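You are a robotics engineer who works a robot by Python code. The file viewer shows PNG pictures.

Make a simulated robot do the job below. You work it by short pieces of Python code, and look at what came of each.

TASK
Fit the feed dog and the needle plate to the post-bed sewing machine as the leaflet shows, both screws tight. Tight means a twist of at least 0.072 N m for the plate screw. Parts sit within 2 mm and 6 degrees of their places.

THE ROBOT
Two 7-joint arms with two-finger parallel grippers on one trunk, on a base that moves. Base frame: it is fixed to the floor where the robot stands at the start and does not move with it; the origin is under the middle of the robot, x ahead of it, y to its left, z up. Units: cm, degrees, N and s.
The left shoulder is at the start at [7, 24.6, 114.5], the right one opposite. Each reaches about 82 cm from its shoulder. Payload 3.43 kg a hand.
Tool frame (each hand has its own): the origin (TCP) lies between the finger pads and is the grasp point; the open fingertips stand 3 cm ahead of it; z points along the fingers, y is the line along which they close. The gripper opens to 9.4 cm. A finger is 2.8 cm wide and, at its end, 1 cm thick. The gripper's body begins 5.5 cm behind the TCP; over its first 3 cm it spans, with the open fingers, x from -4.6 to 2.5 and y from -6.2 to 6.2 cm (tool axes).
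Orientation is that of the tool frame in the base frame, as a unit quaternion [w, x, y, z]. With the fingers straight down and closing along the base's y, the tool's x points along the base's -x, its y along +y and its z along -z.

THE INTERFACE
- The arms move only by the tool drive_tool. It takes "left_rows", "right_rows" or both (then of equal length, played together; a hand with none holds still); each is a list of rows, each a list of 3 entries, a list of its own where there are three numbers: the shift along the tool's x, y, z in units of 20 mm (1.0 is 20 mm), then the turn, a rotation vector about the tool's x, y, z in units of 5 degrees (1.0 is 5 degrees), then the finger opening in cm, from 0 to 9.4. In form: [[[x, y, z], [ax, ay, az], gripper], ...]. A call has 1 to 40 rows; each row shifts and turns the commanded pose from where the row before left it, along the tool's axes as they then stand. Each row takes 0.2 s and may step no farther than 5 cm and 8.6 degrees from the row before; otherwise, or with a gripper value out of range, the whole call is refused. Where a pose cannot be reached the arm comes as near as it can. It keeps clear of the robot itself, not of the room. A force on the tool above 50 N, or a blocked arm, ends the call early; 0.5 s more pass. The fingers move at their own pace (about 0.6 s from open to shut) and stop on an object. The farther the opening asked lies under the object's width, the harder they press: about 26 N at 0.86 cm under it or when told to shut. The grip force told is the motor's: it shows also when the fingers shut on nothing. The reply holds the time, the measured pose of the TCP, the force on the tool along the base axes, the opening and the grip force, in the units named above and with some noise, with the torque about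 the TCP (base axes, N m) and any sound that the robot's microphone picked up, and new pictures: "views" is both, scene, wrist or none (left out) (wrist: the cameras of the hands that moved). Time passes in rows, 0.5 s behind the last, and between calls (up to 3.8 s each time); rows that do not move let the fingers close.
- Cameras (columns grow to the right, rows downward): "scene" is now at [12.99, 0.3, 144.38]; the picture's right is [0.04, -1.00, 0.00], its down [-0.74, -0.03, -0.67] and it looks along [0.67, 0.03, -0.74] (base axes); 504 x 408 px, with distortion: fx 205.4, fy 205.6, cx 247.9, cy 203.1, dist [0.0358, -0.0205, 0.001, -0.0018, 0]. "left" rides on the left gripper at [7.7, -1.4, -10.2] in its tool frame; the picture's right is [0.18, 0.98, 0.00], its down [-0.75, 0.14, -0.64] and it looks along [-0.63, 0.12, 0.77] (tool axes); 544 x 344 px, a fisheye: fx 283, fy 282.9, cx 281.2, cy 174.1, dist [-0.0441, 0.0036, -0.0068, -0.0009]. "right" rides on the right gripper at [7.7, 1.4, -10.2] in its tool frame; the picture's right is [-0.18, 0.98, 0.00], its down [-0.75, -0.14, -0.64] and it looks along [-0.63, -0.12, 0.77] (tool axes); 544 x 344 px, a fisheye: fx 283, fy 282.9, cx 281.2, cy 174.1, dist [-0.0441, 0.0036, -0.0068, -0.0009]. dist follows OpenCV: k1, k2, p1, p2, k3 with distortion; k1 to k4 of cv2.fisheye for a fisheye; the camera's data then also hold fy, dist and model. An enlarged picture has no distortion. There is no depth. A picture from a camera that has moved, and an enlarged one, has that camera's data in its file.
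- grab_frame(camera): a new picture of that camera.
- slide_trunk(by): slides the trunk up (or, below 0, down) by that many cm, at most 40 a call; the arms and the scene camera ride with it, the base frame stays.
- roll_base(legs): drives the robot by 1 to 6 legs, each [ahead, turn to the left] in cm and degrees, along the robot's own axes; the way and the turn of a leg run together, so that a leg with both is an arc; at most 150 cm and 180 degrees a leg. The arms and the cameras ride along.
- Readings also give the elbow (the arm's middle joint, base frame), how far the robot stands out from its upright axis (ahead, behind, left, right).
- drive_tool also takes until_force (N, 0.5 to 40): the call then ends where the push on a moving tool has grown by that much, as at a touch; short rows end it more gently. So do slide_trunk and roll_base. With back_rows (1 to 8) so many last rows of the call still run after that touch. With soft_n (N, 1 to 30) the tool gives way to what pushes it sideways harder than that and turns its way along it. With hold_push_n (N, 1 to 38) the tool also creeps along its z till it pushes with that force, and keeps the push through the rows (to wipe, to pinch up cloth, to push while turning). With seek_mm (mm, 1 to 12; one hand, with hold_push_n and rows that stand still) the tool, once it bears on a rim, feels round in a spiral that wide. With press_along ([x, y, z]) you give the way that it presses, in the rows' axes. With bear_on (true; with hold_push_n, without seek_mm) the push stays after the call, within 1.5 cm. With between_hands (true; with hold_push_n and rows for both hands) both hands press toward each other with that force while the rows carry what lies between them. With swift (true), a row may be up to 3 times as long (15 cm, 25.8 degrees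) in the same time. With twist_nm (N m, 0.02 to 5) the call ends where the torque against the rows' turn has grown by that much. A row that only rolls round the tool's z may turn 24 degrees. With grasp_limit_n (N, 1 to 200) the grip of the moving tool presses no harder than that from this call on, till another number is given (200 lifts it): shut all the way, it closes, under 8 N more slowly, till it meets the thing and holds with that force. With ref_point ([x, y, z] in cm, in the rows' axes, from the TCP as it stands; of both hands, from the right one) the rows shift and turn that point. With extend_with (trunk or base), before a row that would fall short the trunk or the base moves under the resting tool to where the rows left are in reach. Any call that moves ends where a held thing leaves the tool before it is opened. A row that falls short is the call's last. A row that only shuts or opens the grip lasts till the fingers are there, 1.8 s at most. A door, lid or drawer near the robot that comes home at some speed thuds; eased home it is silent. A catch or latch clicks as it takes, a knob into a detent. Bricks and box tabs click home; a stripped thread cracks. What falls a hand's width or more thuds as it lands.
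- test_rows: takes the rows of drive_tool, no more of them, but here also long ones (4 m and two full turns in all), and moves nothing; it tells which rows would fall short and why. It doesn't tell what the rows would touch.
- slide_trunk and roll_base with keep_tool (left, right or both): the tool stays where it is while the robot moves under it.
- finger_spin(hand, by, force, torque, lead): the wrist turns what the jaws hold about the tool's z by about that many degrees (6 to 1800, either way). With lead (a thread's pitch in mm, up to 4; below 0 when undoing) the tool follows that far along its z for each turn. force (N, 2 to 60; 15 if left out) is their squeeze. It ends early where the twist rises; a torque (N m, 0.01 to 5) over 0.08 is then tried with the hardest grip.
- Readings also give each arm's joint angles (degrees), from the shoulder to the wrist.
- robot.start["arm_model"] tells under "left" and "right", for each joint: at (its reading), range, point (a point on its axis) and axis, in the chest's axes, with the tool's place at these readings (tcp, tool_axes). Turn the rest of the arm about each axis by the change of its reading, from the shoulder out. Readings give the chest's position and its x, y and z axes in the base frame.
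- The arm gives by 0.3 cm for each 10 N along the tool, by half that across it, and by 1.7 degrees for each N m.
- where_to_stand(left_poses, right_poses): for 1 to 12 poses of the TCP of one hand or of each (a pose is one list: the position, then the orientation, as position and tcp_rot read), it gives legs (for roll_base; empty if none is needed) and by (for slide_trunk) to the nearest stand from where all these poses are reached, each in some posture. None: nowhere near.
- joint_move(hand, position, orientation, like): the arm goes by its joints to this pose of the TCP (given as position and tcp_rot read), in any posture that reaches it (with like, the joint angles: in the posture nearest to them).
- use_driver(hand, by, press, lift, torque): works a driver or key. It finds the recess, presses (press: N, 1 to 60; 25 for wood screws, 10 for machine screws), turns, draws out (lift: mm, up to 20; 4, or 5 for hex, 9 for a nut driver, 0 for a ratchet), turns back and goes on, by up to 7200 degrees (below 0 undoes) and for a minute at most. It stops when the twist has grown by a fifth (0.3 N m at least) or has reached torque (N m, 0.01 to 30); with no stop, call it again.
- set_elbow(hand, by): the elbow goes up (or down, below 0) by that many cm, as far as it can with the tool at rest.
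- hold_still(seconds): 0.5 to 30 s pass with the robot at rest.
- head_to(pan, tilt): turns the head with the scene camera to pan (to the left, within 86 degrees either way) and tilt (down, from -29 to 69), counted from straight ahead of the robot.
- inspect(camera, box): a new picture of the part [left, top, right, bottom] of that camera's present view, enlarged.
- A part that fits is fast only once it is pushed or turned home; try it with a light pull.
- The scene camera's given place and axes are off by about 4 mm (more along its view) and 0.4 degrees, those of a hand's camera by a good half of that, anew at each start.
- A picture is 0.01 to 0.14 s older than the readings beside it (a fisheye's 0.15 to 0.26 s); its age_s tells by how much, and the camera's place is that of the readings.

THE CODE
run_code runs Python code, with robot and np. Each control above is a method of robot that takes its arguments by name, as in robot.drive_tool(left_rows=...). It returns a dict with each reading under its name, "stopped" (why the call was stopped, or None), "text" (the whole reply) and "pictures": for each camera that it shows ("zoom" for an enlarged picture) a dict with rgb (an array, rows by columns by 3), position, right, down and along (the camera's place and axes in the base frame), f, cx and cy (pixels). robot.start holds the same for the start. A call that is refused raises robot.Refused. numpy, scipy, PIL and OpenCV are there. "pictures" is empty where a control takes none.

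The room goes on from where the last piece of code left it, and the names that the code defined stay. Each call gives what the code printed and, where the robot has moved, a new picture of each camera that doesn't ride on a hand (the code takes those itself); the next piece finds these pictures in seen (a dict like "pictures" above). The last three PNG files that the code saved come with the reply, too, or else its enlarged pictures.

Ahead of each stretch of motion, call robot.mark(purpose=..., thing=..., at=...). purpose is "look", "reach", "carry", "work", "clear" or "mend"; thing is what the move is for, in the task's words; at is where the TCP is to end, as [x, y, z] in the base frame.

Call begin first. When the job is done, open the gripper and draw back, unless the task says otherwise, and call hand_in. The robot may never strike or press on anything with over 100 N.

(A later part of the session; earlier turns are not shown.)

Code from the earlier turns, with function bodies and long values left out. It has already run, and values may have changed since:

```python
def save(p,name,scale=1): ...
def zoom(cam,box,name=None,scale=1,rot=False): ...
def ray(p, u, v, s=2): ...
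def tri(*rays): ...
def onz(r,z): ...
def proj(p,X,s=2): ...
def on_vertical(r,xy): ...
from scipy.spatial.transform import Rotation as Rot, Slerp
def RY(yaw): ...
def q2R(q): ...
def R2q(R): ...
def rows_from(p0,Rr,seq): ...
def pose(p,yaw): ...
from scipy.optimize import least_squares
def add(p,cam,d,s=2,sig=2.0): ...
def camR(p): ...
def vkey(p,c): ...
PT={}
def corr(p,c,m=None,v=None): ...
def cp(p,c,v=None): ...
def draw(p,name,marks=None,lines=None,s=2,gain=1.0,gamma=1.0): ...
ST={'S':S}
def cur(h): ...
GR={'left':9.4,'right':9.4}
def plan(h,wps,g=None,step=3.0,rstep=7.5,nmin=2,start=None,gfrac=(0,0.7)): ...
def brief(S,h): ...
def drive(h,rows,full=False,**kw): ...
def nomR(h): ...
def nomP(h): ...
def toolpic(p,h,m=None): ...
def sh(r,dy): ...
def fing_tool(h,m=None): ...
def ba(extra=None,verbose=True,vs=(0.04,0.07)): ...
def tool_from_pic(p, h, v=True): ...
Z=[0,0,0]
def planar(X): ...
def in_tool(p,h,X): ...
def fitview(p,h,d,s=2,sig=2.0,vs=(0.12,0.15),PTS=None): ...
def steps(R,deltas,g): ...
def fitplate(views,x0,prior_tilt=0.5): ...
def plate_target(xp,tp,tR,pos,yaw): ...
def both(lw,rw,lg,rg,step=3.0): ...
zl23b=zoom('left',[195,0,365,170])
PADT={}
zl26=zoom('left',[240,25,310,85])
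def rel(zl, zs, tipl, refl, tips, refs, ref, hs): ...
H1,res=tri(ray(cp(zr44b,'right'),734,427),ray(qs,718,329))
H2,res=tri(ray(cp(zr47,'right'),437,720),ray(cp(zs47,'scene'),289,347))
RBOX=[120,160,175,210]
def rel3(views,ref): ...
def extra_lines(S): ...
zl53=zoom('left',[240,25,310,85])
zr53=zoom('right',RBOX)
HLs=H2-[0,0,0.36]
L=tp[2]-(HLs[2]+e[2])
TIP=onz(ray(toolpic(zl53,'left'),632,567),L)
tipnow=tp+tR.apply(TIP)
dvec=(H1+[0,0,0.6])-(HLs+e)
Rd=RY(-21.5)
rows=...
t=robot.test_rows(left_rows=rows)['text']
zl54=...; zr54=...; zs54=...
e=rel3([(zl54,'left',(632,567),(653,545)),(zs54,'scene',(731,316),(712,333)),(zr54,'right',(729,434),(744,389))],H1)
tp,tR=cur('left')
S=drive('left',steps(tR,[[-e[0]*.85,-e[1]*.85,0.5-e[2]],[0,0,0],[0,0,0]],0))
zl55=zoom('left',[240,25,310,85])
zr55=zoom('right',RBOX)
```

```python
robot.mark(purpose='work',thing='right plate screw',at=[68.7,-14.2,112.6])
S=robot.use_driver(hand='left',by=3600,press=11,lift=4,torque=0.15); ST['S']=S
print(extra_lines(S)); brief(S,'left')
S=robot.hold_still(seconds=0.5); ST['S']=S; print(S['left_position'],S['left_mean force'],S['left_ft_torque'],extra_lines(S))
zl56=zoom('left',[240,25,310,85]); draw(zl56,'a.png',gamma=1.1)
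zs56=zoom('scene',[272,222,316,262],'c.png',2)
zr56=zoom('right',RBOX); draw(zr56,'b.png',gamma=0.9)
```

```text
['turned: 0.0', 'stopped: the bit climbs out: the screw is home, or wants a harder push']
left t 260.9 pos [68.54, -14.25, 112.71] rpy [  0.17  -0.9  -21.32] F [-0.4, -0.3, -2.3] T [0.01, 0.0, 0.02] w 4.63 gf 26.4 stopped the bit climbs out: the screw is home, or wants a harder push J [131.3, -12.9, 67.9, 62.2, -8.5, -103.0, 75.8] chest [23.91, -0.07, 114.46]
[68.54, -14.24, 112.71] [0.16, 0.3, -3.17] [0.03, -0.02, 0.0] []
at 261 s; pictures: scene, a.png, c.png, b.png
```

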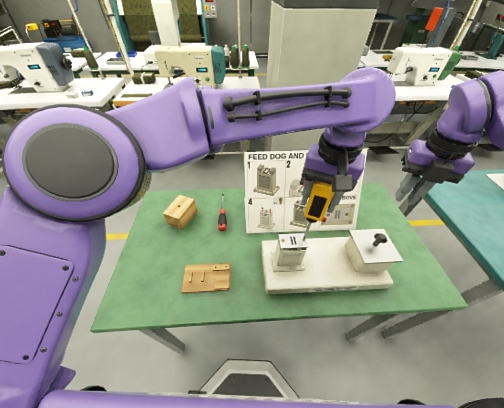

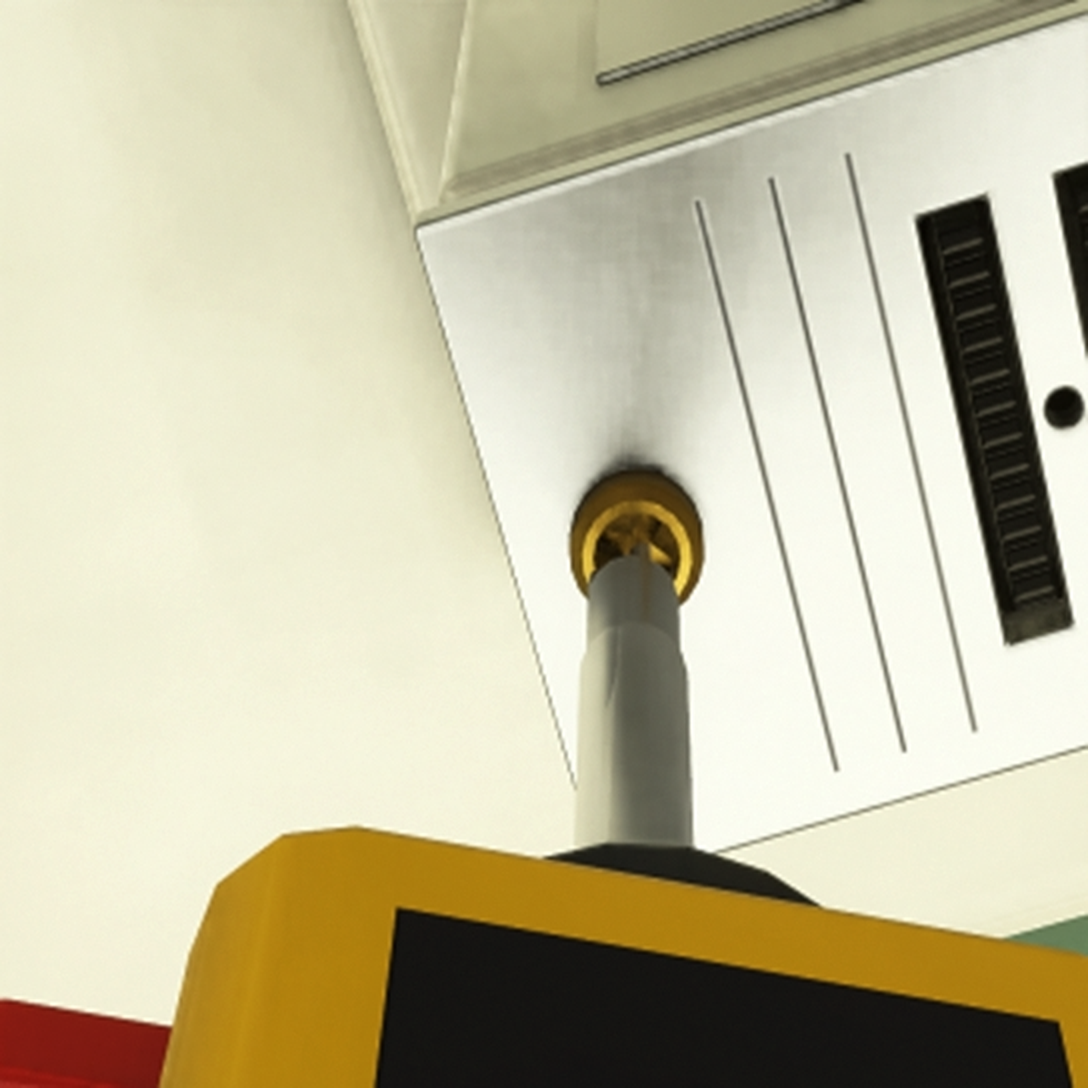

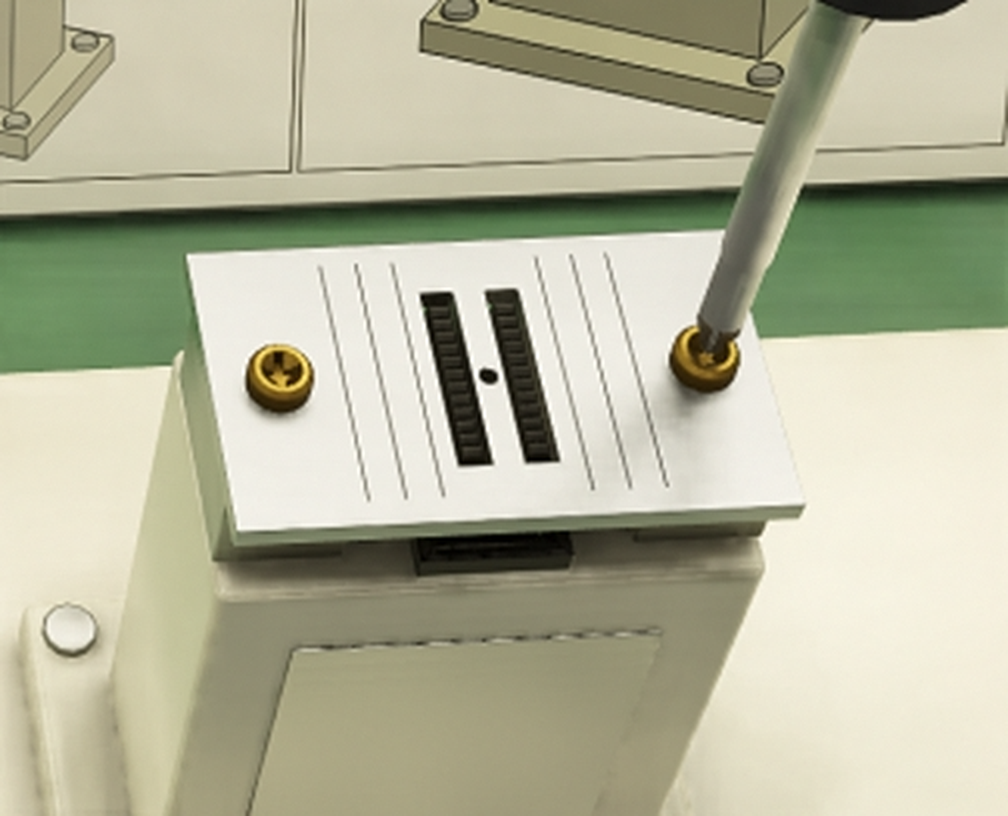

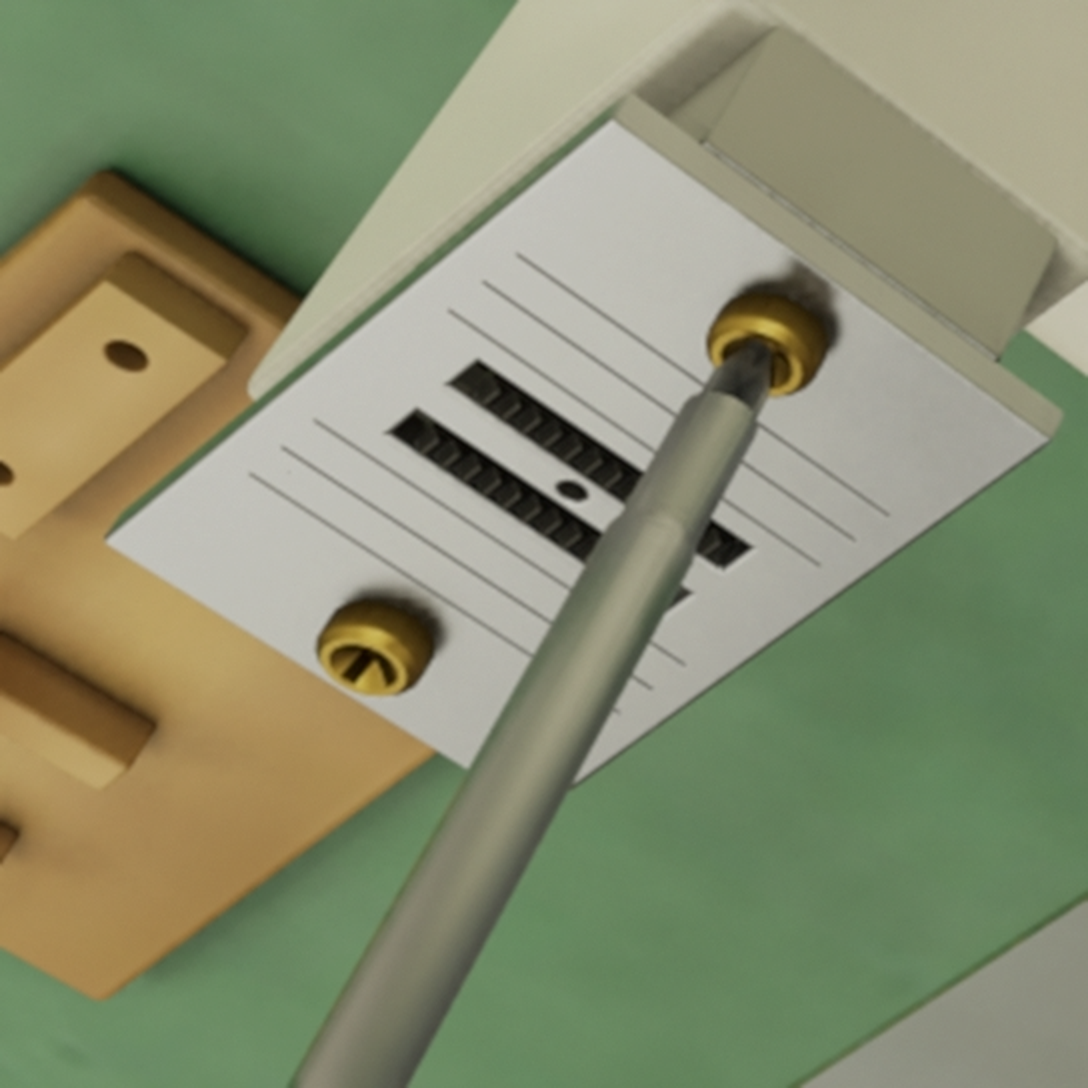

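```python
S=drive('left',[[Z,Z,0]]*3,hold_push_n=10.5)
print(extra_lines(S))
n=0
while S['left_ft_torque'][2]<0.12 and n<3:
    S=robot.hold_still(seconds=0.5); ST['S']=S; n+=1; print(S['left_position'],S['left_mean force'],S['left_ft_torque'],extra_lines(S))
S=drive('left',[[[0,0,-0.2],Z,0],[[0,0,-0.3],Z,0],[[0,0,-0.45],Z,0],[Z,Z,0]])
print(extra_lines(S))
zl57=zoom('left',[240,25,310,85]); draw(zl57,'a.png',gamma=1.1)
zr57=zoom('right',RBOX); draw(zr57,'b.png',gamma=0.9)
zl57b=zoom('left',[195,0,365,170]); draw(zl57b,'c.png',gamma=0.9)
```

```text
left t 262.5 pos [68.57, -14.1, 112.5] rpy [ -0.08  -0.83 -20.51] F [-0.4, 0.8, 9.7] T [0.06, 0.09, 0.57] w 4.63 gf 25.5 stopped None J [131.2, -12.9, 67.5, 62.4, -8.5, -102.4, 76.2] chest [23.72, -0.0, 114.42]
  > left joints allow a turn about the tool's z of: [300.0, -30.0]
["left joints allow a turn about the tool's z of: [300.0, -30.0]"]
left t 264.0 pos [68.68, -14.11, 113.86] rpy [  0.03  -0.81 -21.2 ] F [-1.3, -1.0, -3.6] T [-0.01, -0.01, 0.01] w 4.63 gf 25.6 stopped None J [132.5, -13.2, 67.9, 60.8, -6.3, -105.0, 76.0] chest [23.96, -0.03, 114.36]
  > left joints allow a turn about the tool's z of: [300.0, -20.0]
["left joints allow a turn about the tool's z of: [300.0, -20.0]"]
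at 264 s; pictures: scene, a.png, b.png, c.png
```

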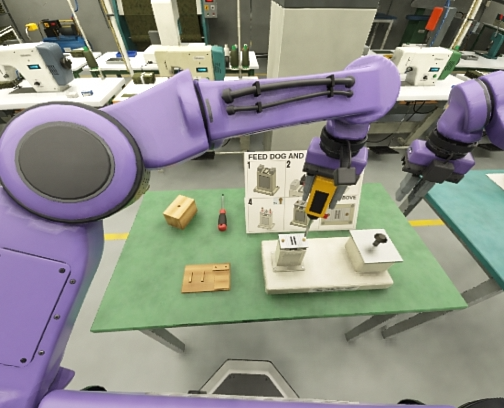

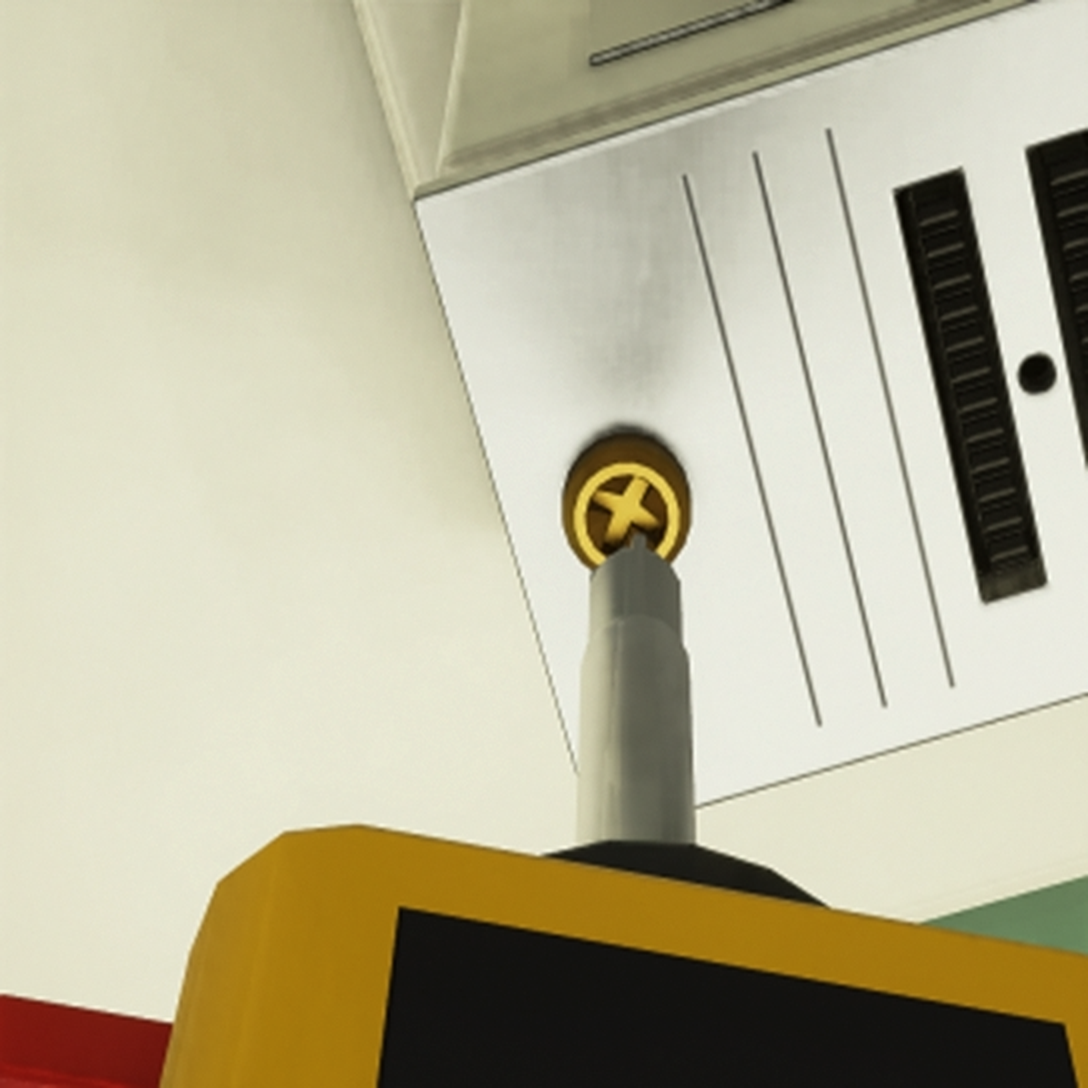

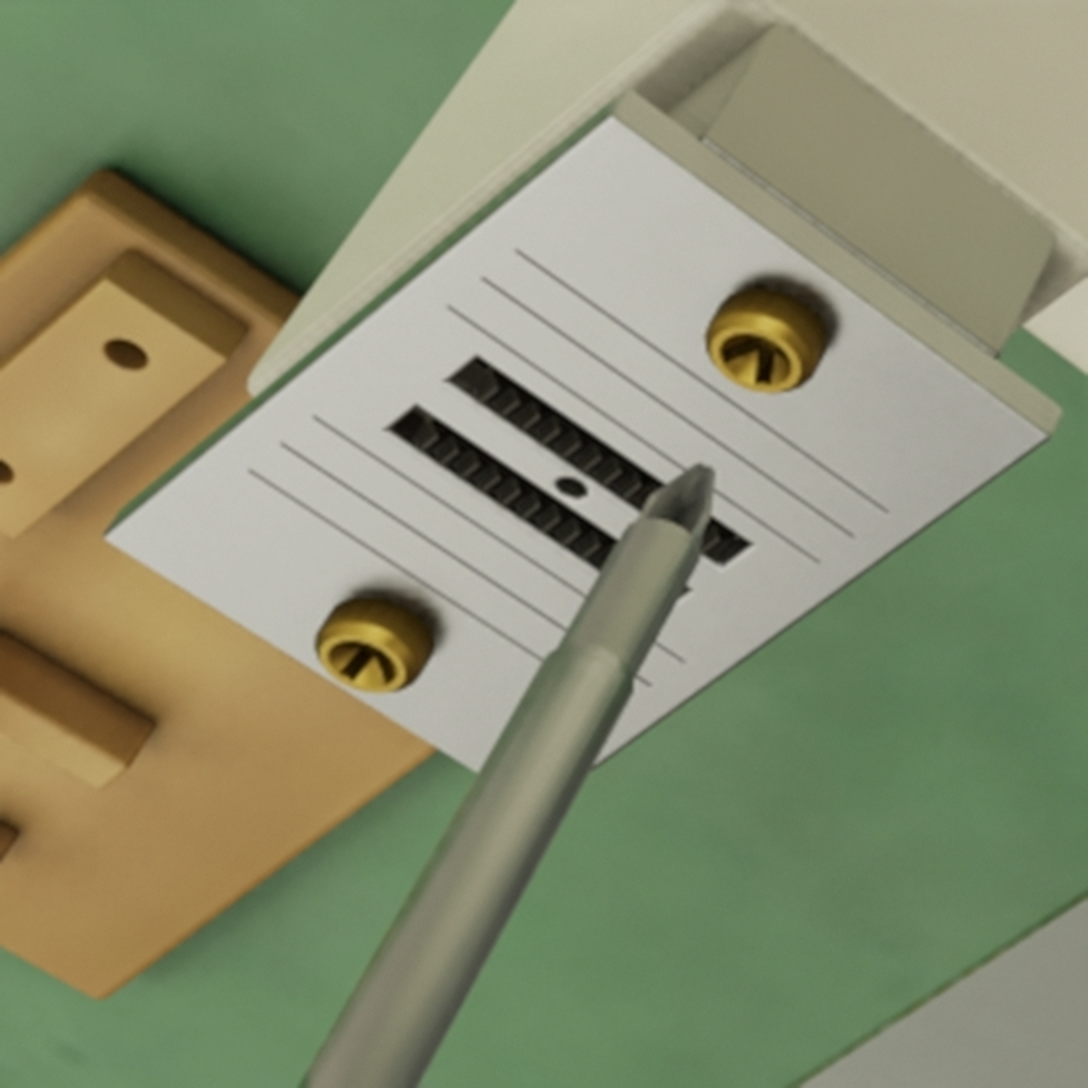

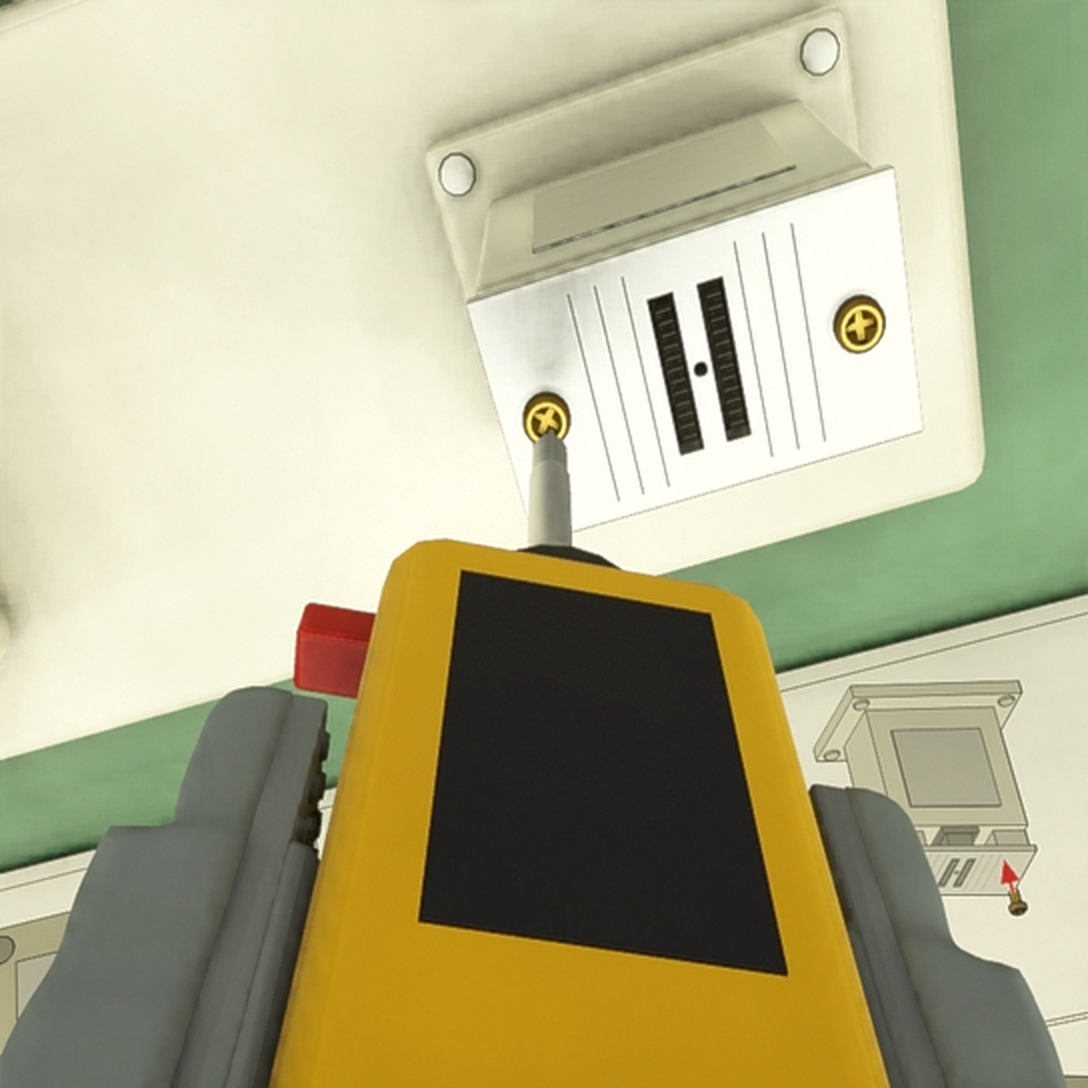

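```python
def fitdrv(zb,dp,zt,tipuv):
    def f(x):
        R=Rot.from_rotvec(np.radians(x[3:]))
        r=[(proj(toolpic(zb,'left'),R.apply(PADT[k])+x[:3])-uv)/1.5 for k,uv in dp.items()]
        r.append((proj(toolpic(zt,'left'),R.apply([0,0.03,17.85])+x[:3])-tipuv)/3)
        r.append(x/np.array([1,0.1,2,0.5,5,1]))
        return np.concatenate(r)
    s=least_squares(f,np.zeros(6)); print(s.x,np.abs(s.fun).max()); return s.x
x0=fitdrv(zl23b,{'pad TL':(777,932),'pad TR':(426,877),'pad BL':(705,606),'pad BR':(465,563)},zl26,(627.5,578))
x1=fitdrv(zl57b,{'pad TL':(787,976),'pad TR':(418,921),'pad BL':(711,614),'pad BR':(461,571)},zl57,(635,548))
Rdrv=Rot.from_rotvec(np.radians(x1[3:]-x0[3:])); TIP=Rot.from_rotvec(np.radians(x1[3:])).apply([0,0.03,17.85])+x1[:3]; print(TIP)
e=rel3([(zl57,'left',(635,548),(626,517)),(zr57,'right',(705,469),(758,356))],H1-[0,0,0.35]); print('L',cur('left')[0][2]-(H1[2]-0.35+e[2]))
print(PT['blk hole'])
```

```text
[ 0.007  0.001 -0.004  0.043 -0.018 -0.12 ] 0.5952554978373428
[ 0.065 -0.011 -0.604  0.078  0.938 -0.427] 1.061697236976708
[ 0.357 -0.007 17.244]
offset [-0.127  0.094  1.247] [0.016, 0.016]
L 17.068257742830397
[88.381 28.543 84.997]
at 264 s; pictures: none, as the robot has not moved
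```

```python
Rret=RY(-20.2)*Rot.from_rotvec(np.radians([0,-0.95,0]))
bh=PT['blk hole']; TIP=np.array([0.36,0.0,17.2])
tgt=bh+[0,0,1.1]-Rret.apply(TIP)
rows=plan('left',[((68.8,-12.5,116),Rret),((71,3,115.5),Rret),((83,23,107.5),Rret),(tgt,Rret)],step=3.2)+[[Z,Z,0]]*2
t=robot.test_rows(left_rows=rows)['text']; print(len(rows),t,tgt)
if t.startswith('every'):
    robot.mark(purpose='carry',thing='electric screwdriver',at=[88.6,28.4,95.9])
    S=drive('left',rows)
    zl58=zoom('left',[240,25,310,85]); draw(zl58,'a.png',gamma=1.1)
    zs58=zoom('scene',[160,180,200,220],'c.png',2)
```

```text
20 every row is in reach [ 88.451  28.517 103.3  ]
left t 268.9 pos [88.49, 28.27, 103.3] rpy [  0.12  -0.68 -20.28] F [0.1, -0.1, -3.5] T [0.0, -0.01, 0.0] w 4.63 gf 25.5 stopped None J [113.2, 30.1, 58.2, 55.8, -30.7, -102.6, 31.0] chest [23.88, -0.1, 114.51]
  > left joints allow a turn about the tool's z of: [220.0, -170.0]
at 269 s; pictures: scene, a.png, c.png
```

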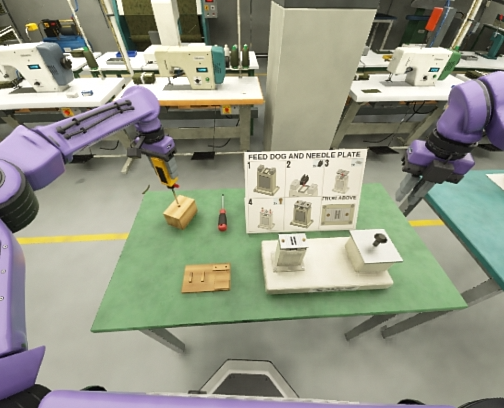

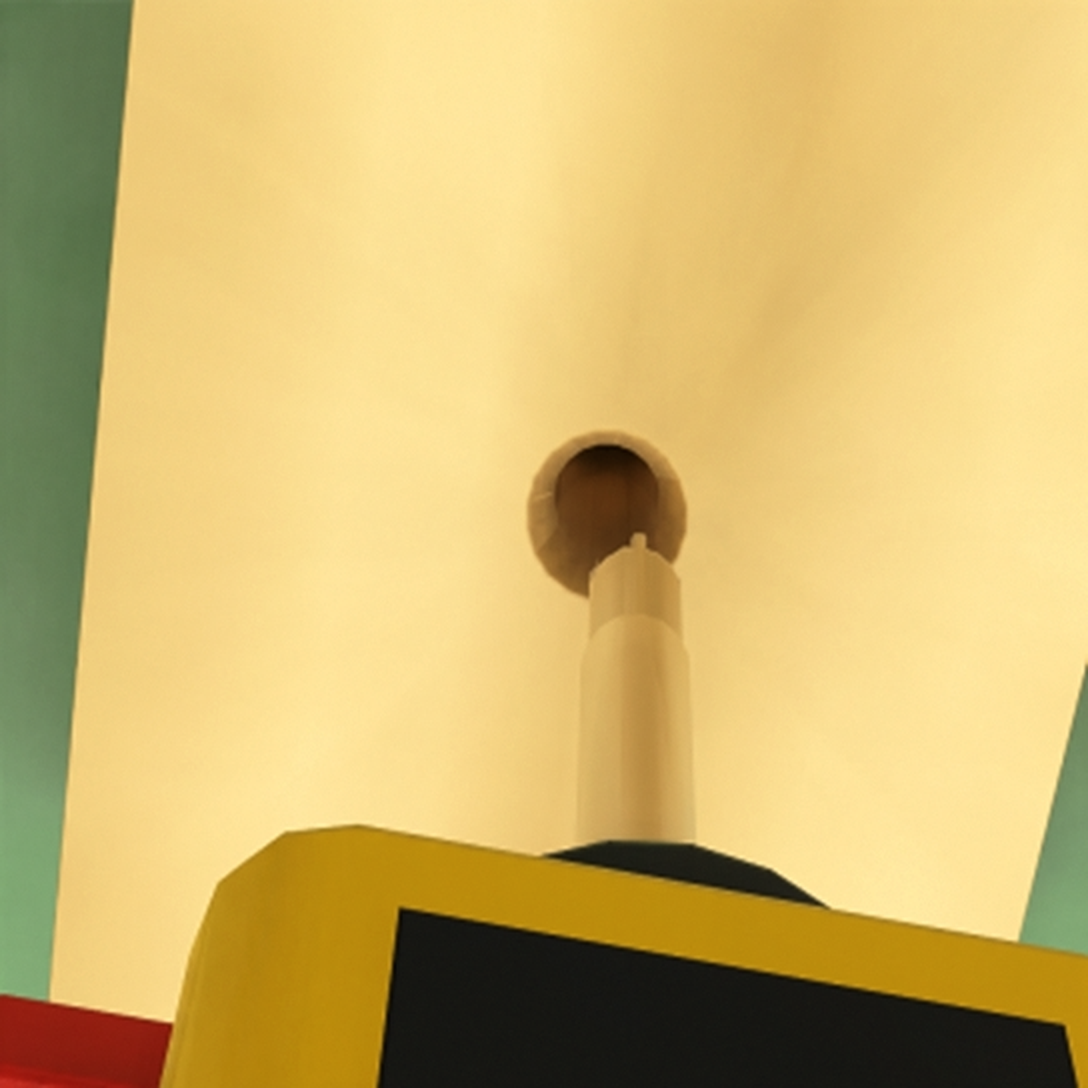

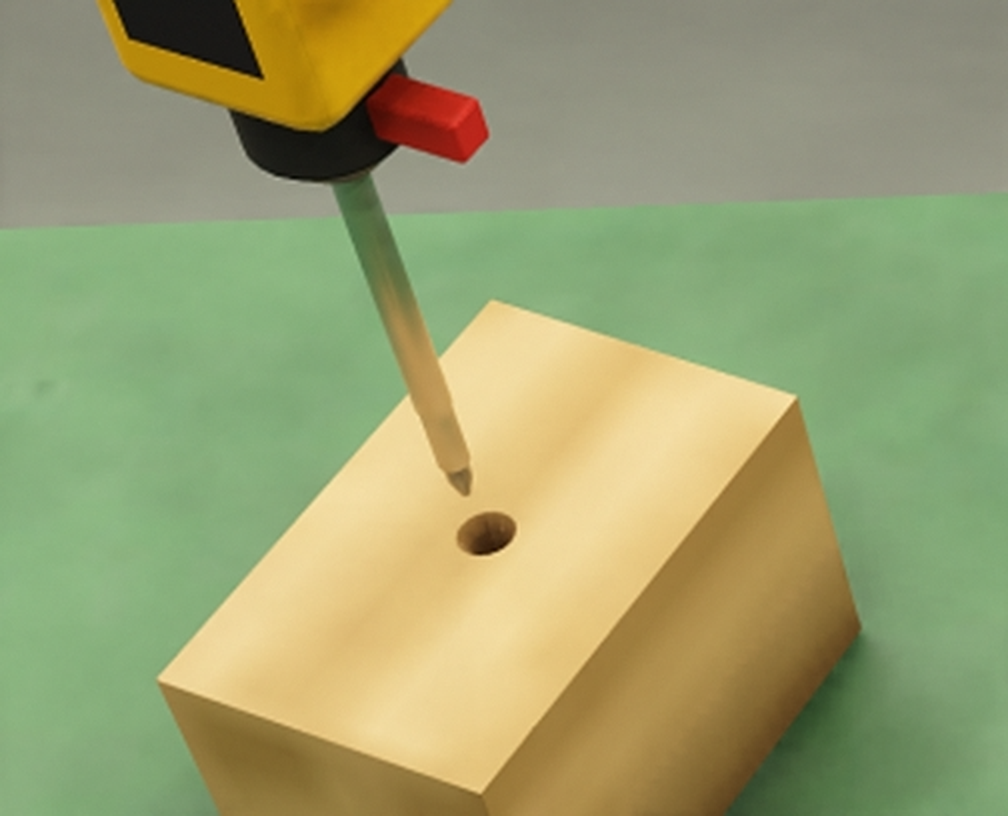

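```python
e=rel3([(zl58,'left',(635,548),(607,514)),(zs58,'scene',(466,494),(486,533))],bh)
tp,tR=cur('left')
D=[[-0.6*e[0],-0.6*e[1],-0.4],[-0.3*e[0],-0.3*e[1],-0.4],[0,0,-0.3],[0,0,-0.3]]+[[0,0,-0.5]]*10+[[0,0,-0.3],[0,0,-0.2]]+[[0,0,-0.1]]*10
S=drive('left',steps(tR,D,0),until_force=5)
S=robot.hold_still(seconds=0.5); ST['S']=S; print(S['left_position'],S['left_mean force'],S['left_ft_torque'],extra_lines(S))
zs59=zoom('scene',[150,162,205,232],'c.png',2)
```

```text
offset [-0.008  0.159  1.05 ] [0.054, 0.054]
left t 274.8 pos [88.57, 28.37, 95.9] rpy [ -0.05  -1.06 -20.15] F [0.4, 0.3, -1.0] T [0.08, -0.04, -0.02] w 4.63 gf 26.1 stopped stopped in row 26 (left hand): the force on the tool changed by as much as was asked; the commanded pose now lies on the row's line, as far along as the tool got J [106.8, 31.1, 57.3, 58.3, -37.3, -92.3, 27.8] chest [23.86, -0.05, 114.33]
  > left joints allow a turn about the tool's z of: [210.0, -180.0]
  > stopped in row 26 (left hand): the force on the tool changed by as much as was asked; the commanded pose now lies on the row's line, as far along as the tool got
[88.55, 28.34, 95.9] [0.22, 0.77, -1.17] [0.15, -0.12, 0.0] []
at 275 s; pictures: scene, c.png
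```

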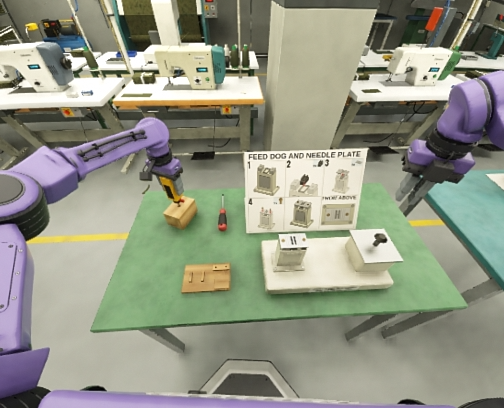

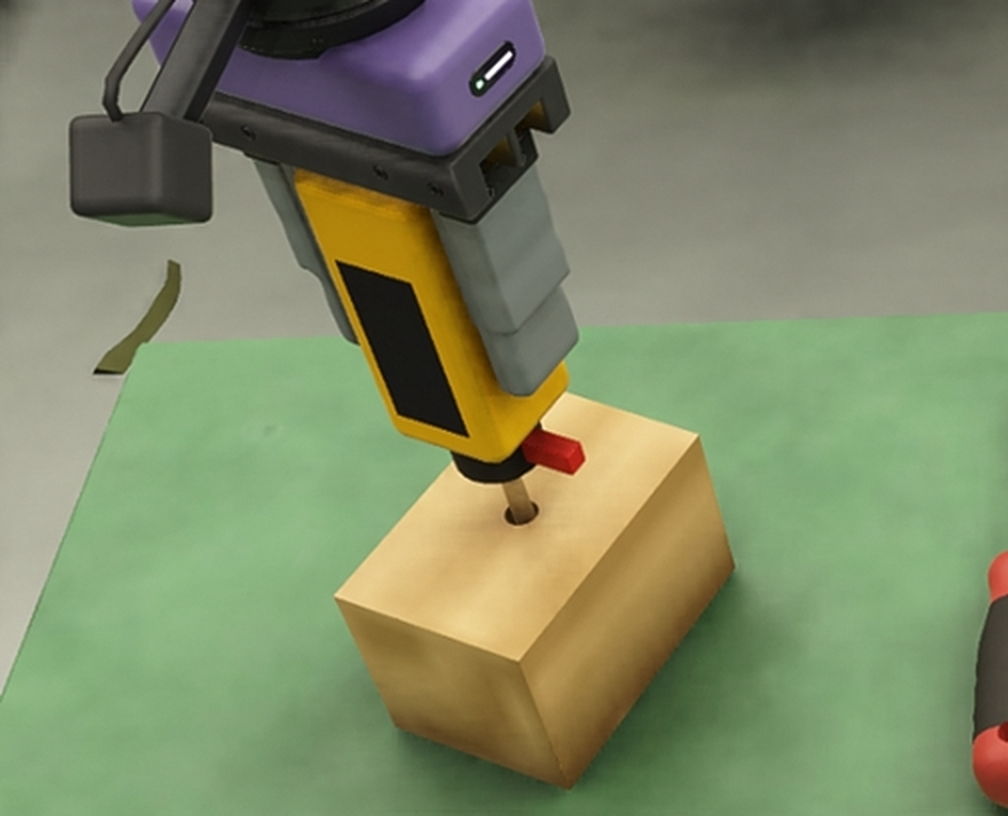

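```python
print(cur('left')); print(cur('right')); print(GR)
zoom('scene',[130,140,230,240],'b.png',2)
```

```text
(array([88.55, 28.34, 95.9 ]), Rotation.from_matrix(array([[-0.939,  0.345,  0.017],
                            [ 0.345,  0.939, -0.005],
                            [-0.018,  0.001, -1.   ]])))
(array([ 72.  , -35.21, 111.76]), Rotation.from_matrix(array([[ 0.927, -0.375, -0.002],
                            [-0.375, -0.927,  0.002],
                            [-0.002, -0.002, -1.   ]])))
{'left': 0, 'right': 1.6}
at 275 s; pictures: b.png
```

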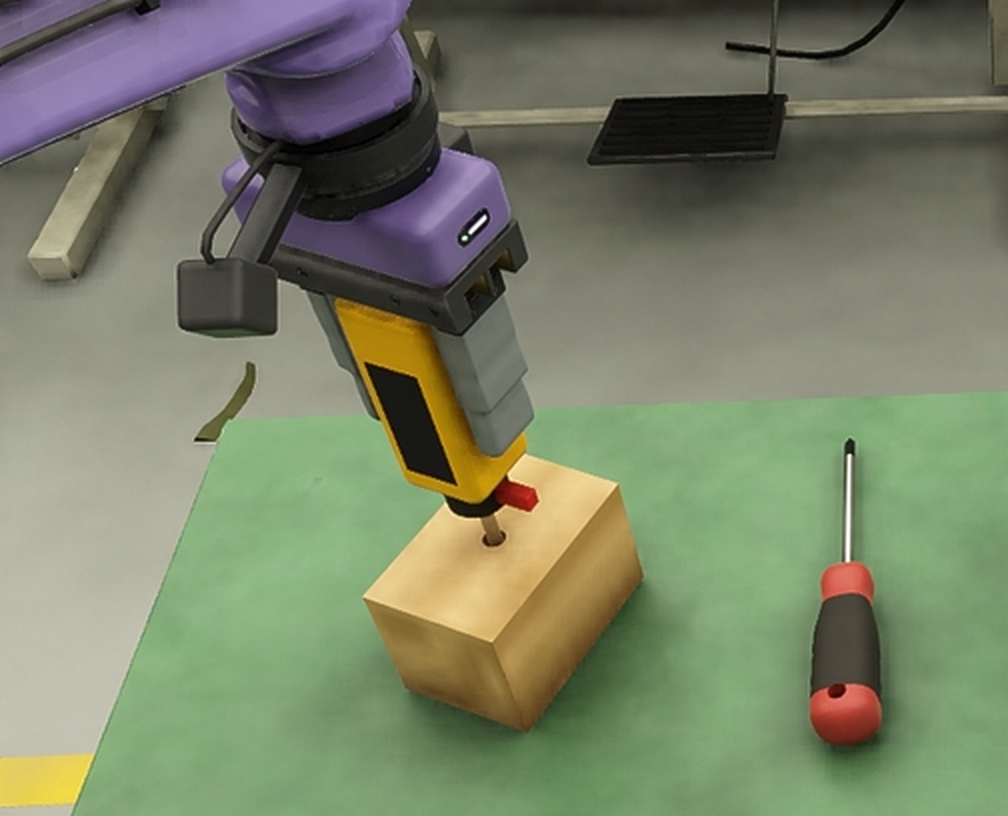

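```python
robot.mark(purpose='clear', thing='electric screwdriver', at=[78,31,112])
p,R=cur('left')
pre=[[Z,Z,5.2],[Z,Z,6.5],[Z,Z,7.6]]
GR['left']=7.6
rows=pre+plan('left',[(p+[0,0,5],R),(p+[0,0,10.5],R),([78,31,112],R)],g=9.4,gfrac=(0,0.3))
n=len(rows)
rr=[[Z,Z,9.4] for _ in range(n)]
print(robot.test_rows(left_rows=rows)['text'])
S=robot.drive_tool(left_rows=rows,right_rows=rr); ST['S']=S; GR['left']=9.4; GR['right']=9.4
print(S['text'])
zoom('scene',[272,222,316,262],'a.png',2)
zoom('scene',[130,140,230,240],'b.png',2)
zoom('right',RBOX,'c.png',2)
```

```text
every row is in reach
t: 279.6
left_position: [77.97, 30.82, 111.87]
left_tcp_rot: [0.009, 0.175, 0.984, 0.001]
left_contact_force: [-0.8, -0.3, 0.3]
left_ft_torque: [0.0, 0.0, 0.0]
left_width: 9.21
left_grip_force: 0.0
left_joint angles: [134.5, 48.3, 54.4, 85.3, -26.2, -111.8, 44.9]
left_elbow: [47.19, 44.3, 128.1]
right_position: [71.96, -35.23, 111.81]
right_tcp_rot: [-0.001, 0.982, -0.191, -0.001]
right_contact_force: [0.6, 0.8, 0.0]
right_ft_torque: [0.0, -0.03, 0.02]
right_width: 9.35
right_grip_force: 0.0
right_joint angles: [143.7, 61.5, 50.0, 98.0, 74.1, 118.5, 11.1]
right_elbow: [41.34, -49.03, 125.92]
left joints allow a turn about the tool's z of: [260.0, -190.0]
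right joints allow a turn about the tool's z of: [160.0, -180.0]
trunk travel left (down, up): [-72.5, 11.5]
robot x, y, heading: [23.68, -0.22, -0.0]
stands out: [59.5, 27.2, 52.4, 56.5]
chest position: [23.82, -0.06, 114.38]
chest axes: [[1.0, -0.0005, -0.0001], [0.0005, 1.0, 0.0], [0.0001, 0.0, 1.0]]
head pan, tilt: [2.2, 47.7]
at 280 s; pictures: scene, a.png, b.png, c.png
```

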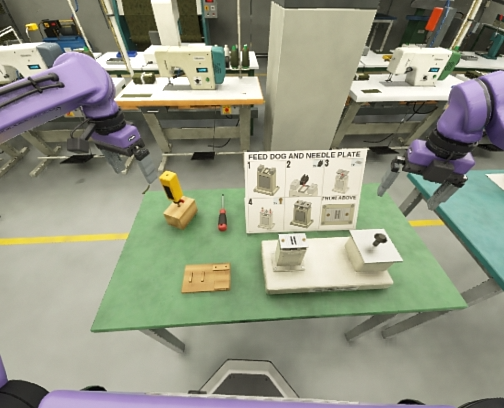

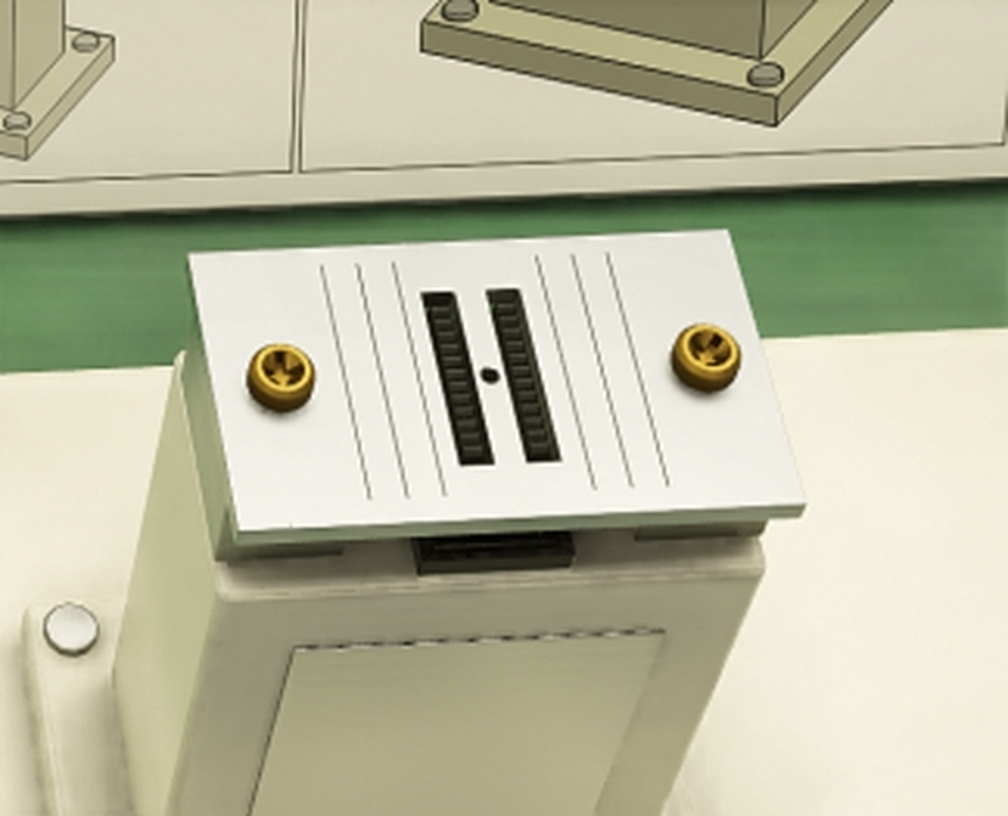

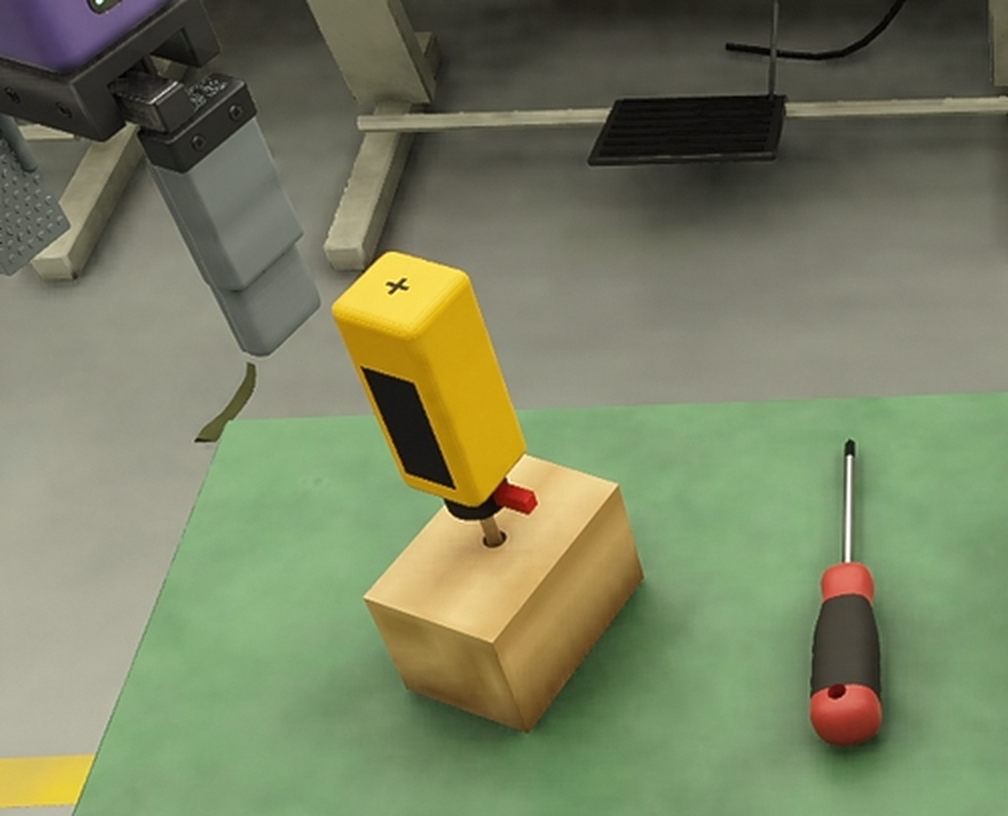

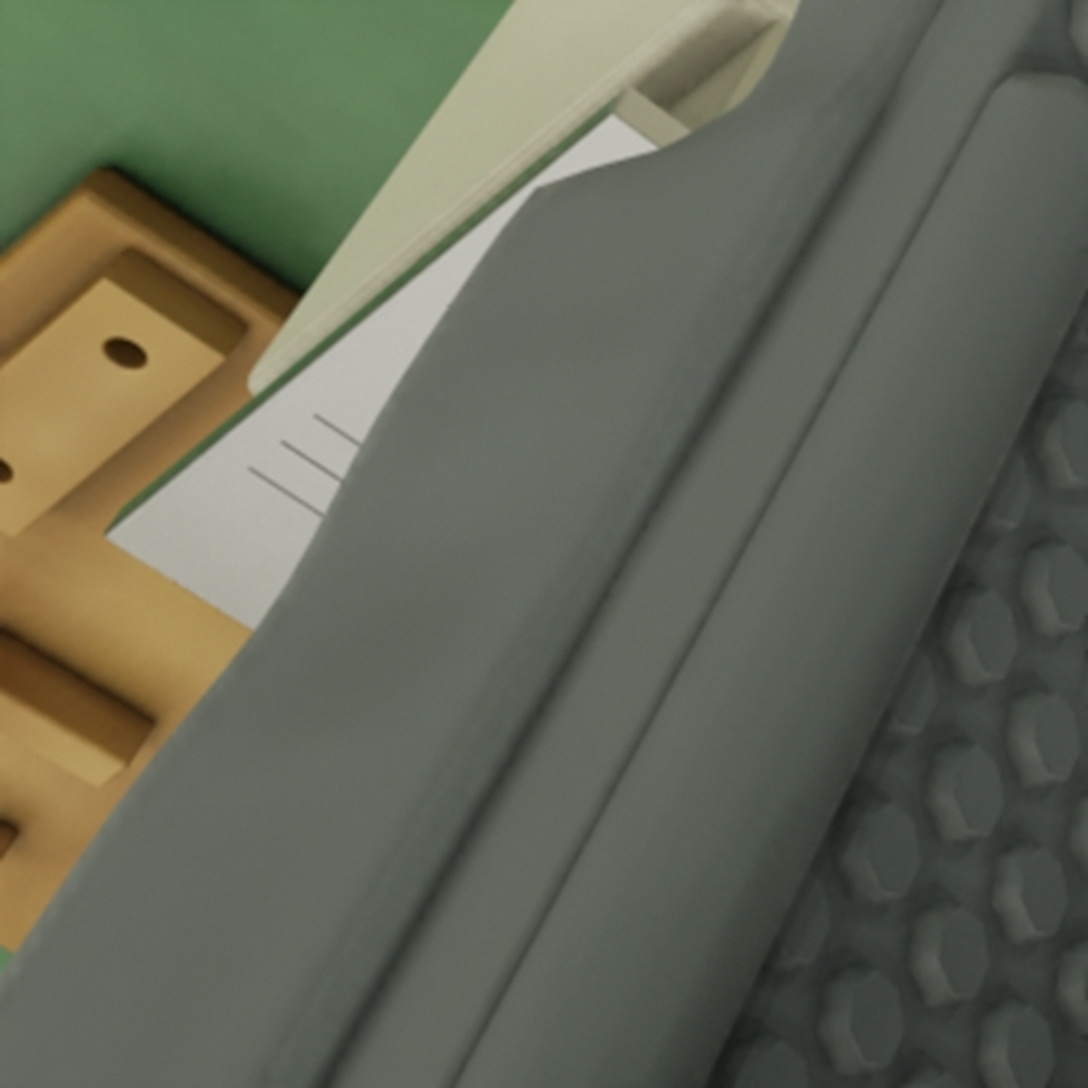

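```python
zoom('scene',[240,145,372,238],'a.png',2)
zoom('scene',[160,215,420,310],'b.png',2)
```

```text
at 280 s; pictures: a.png, b.png
```

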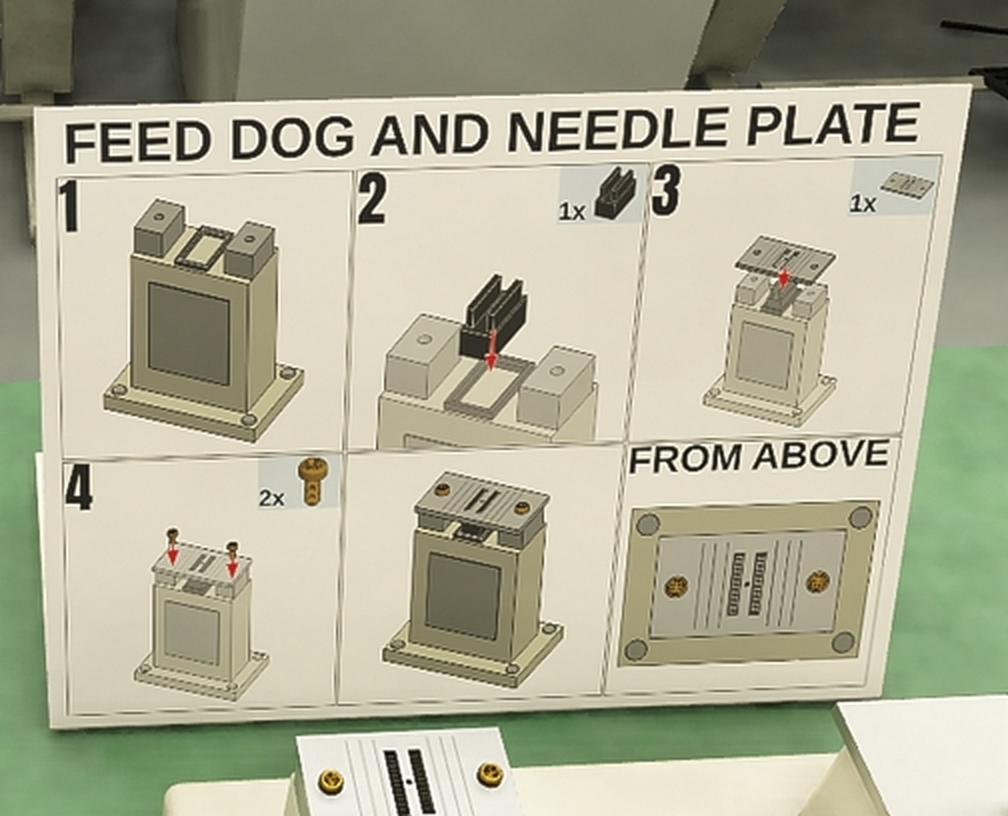

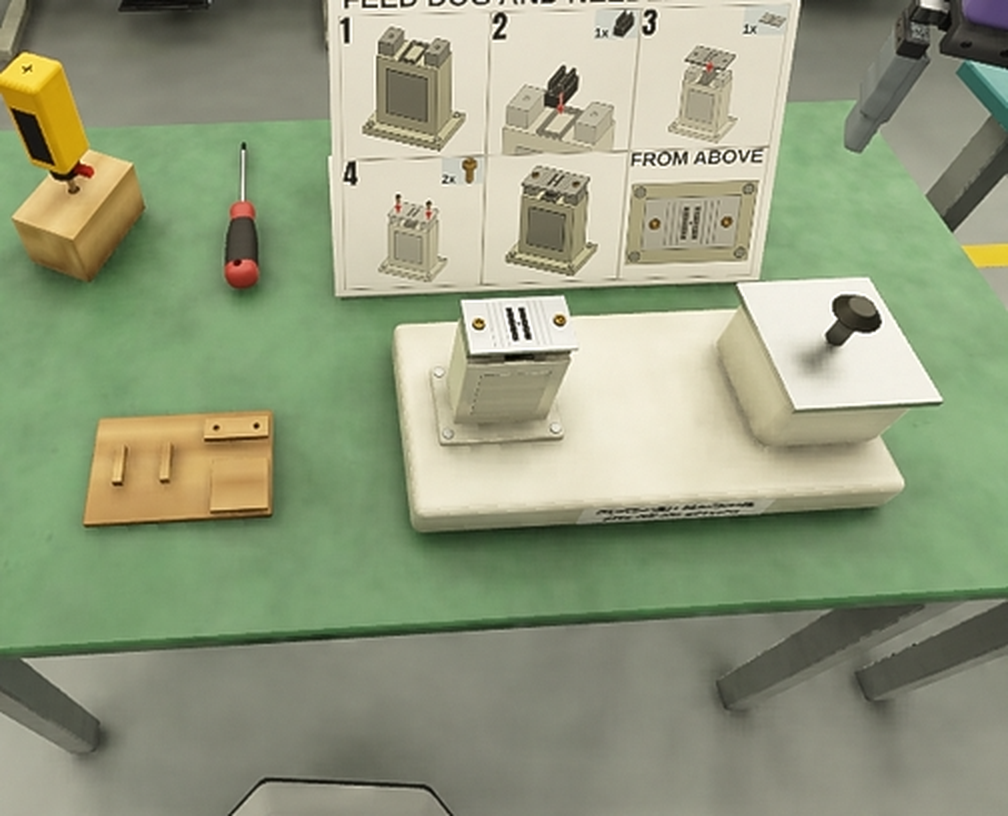

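Request:
hand_in()

```text
Handed in.
```

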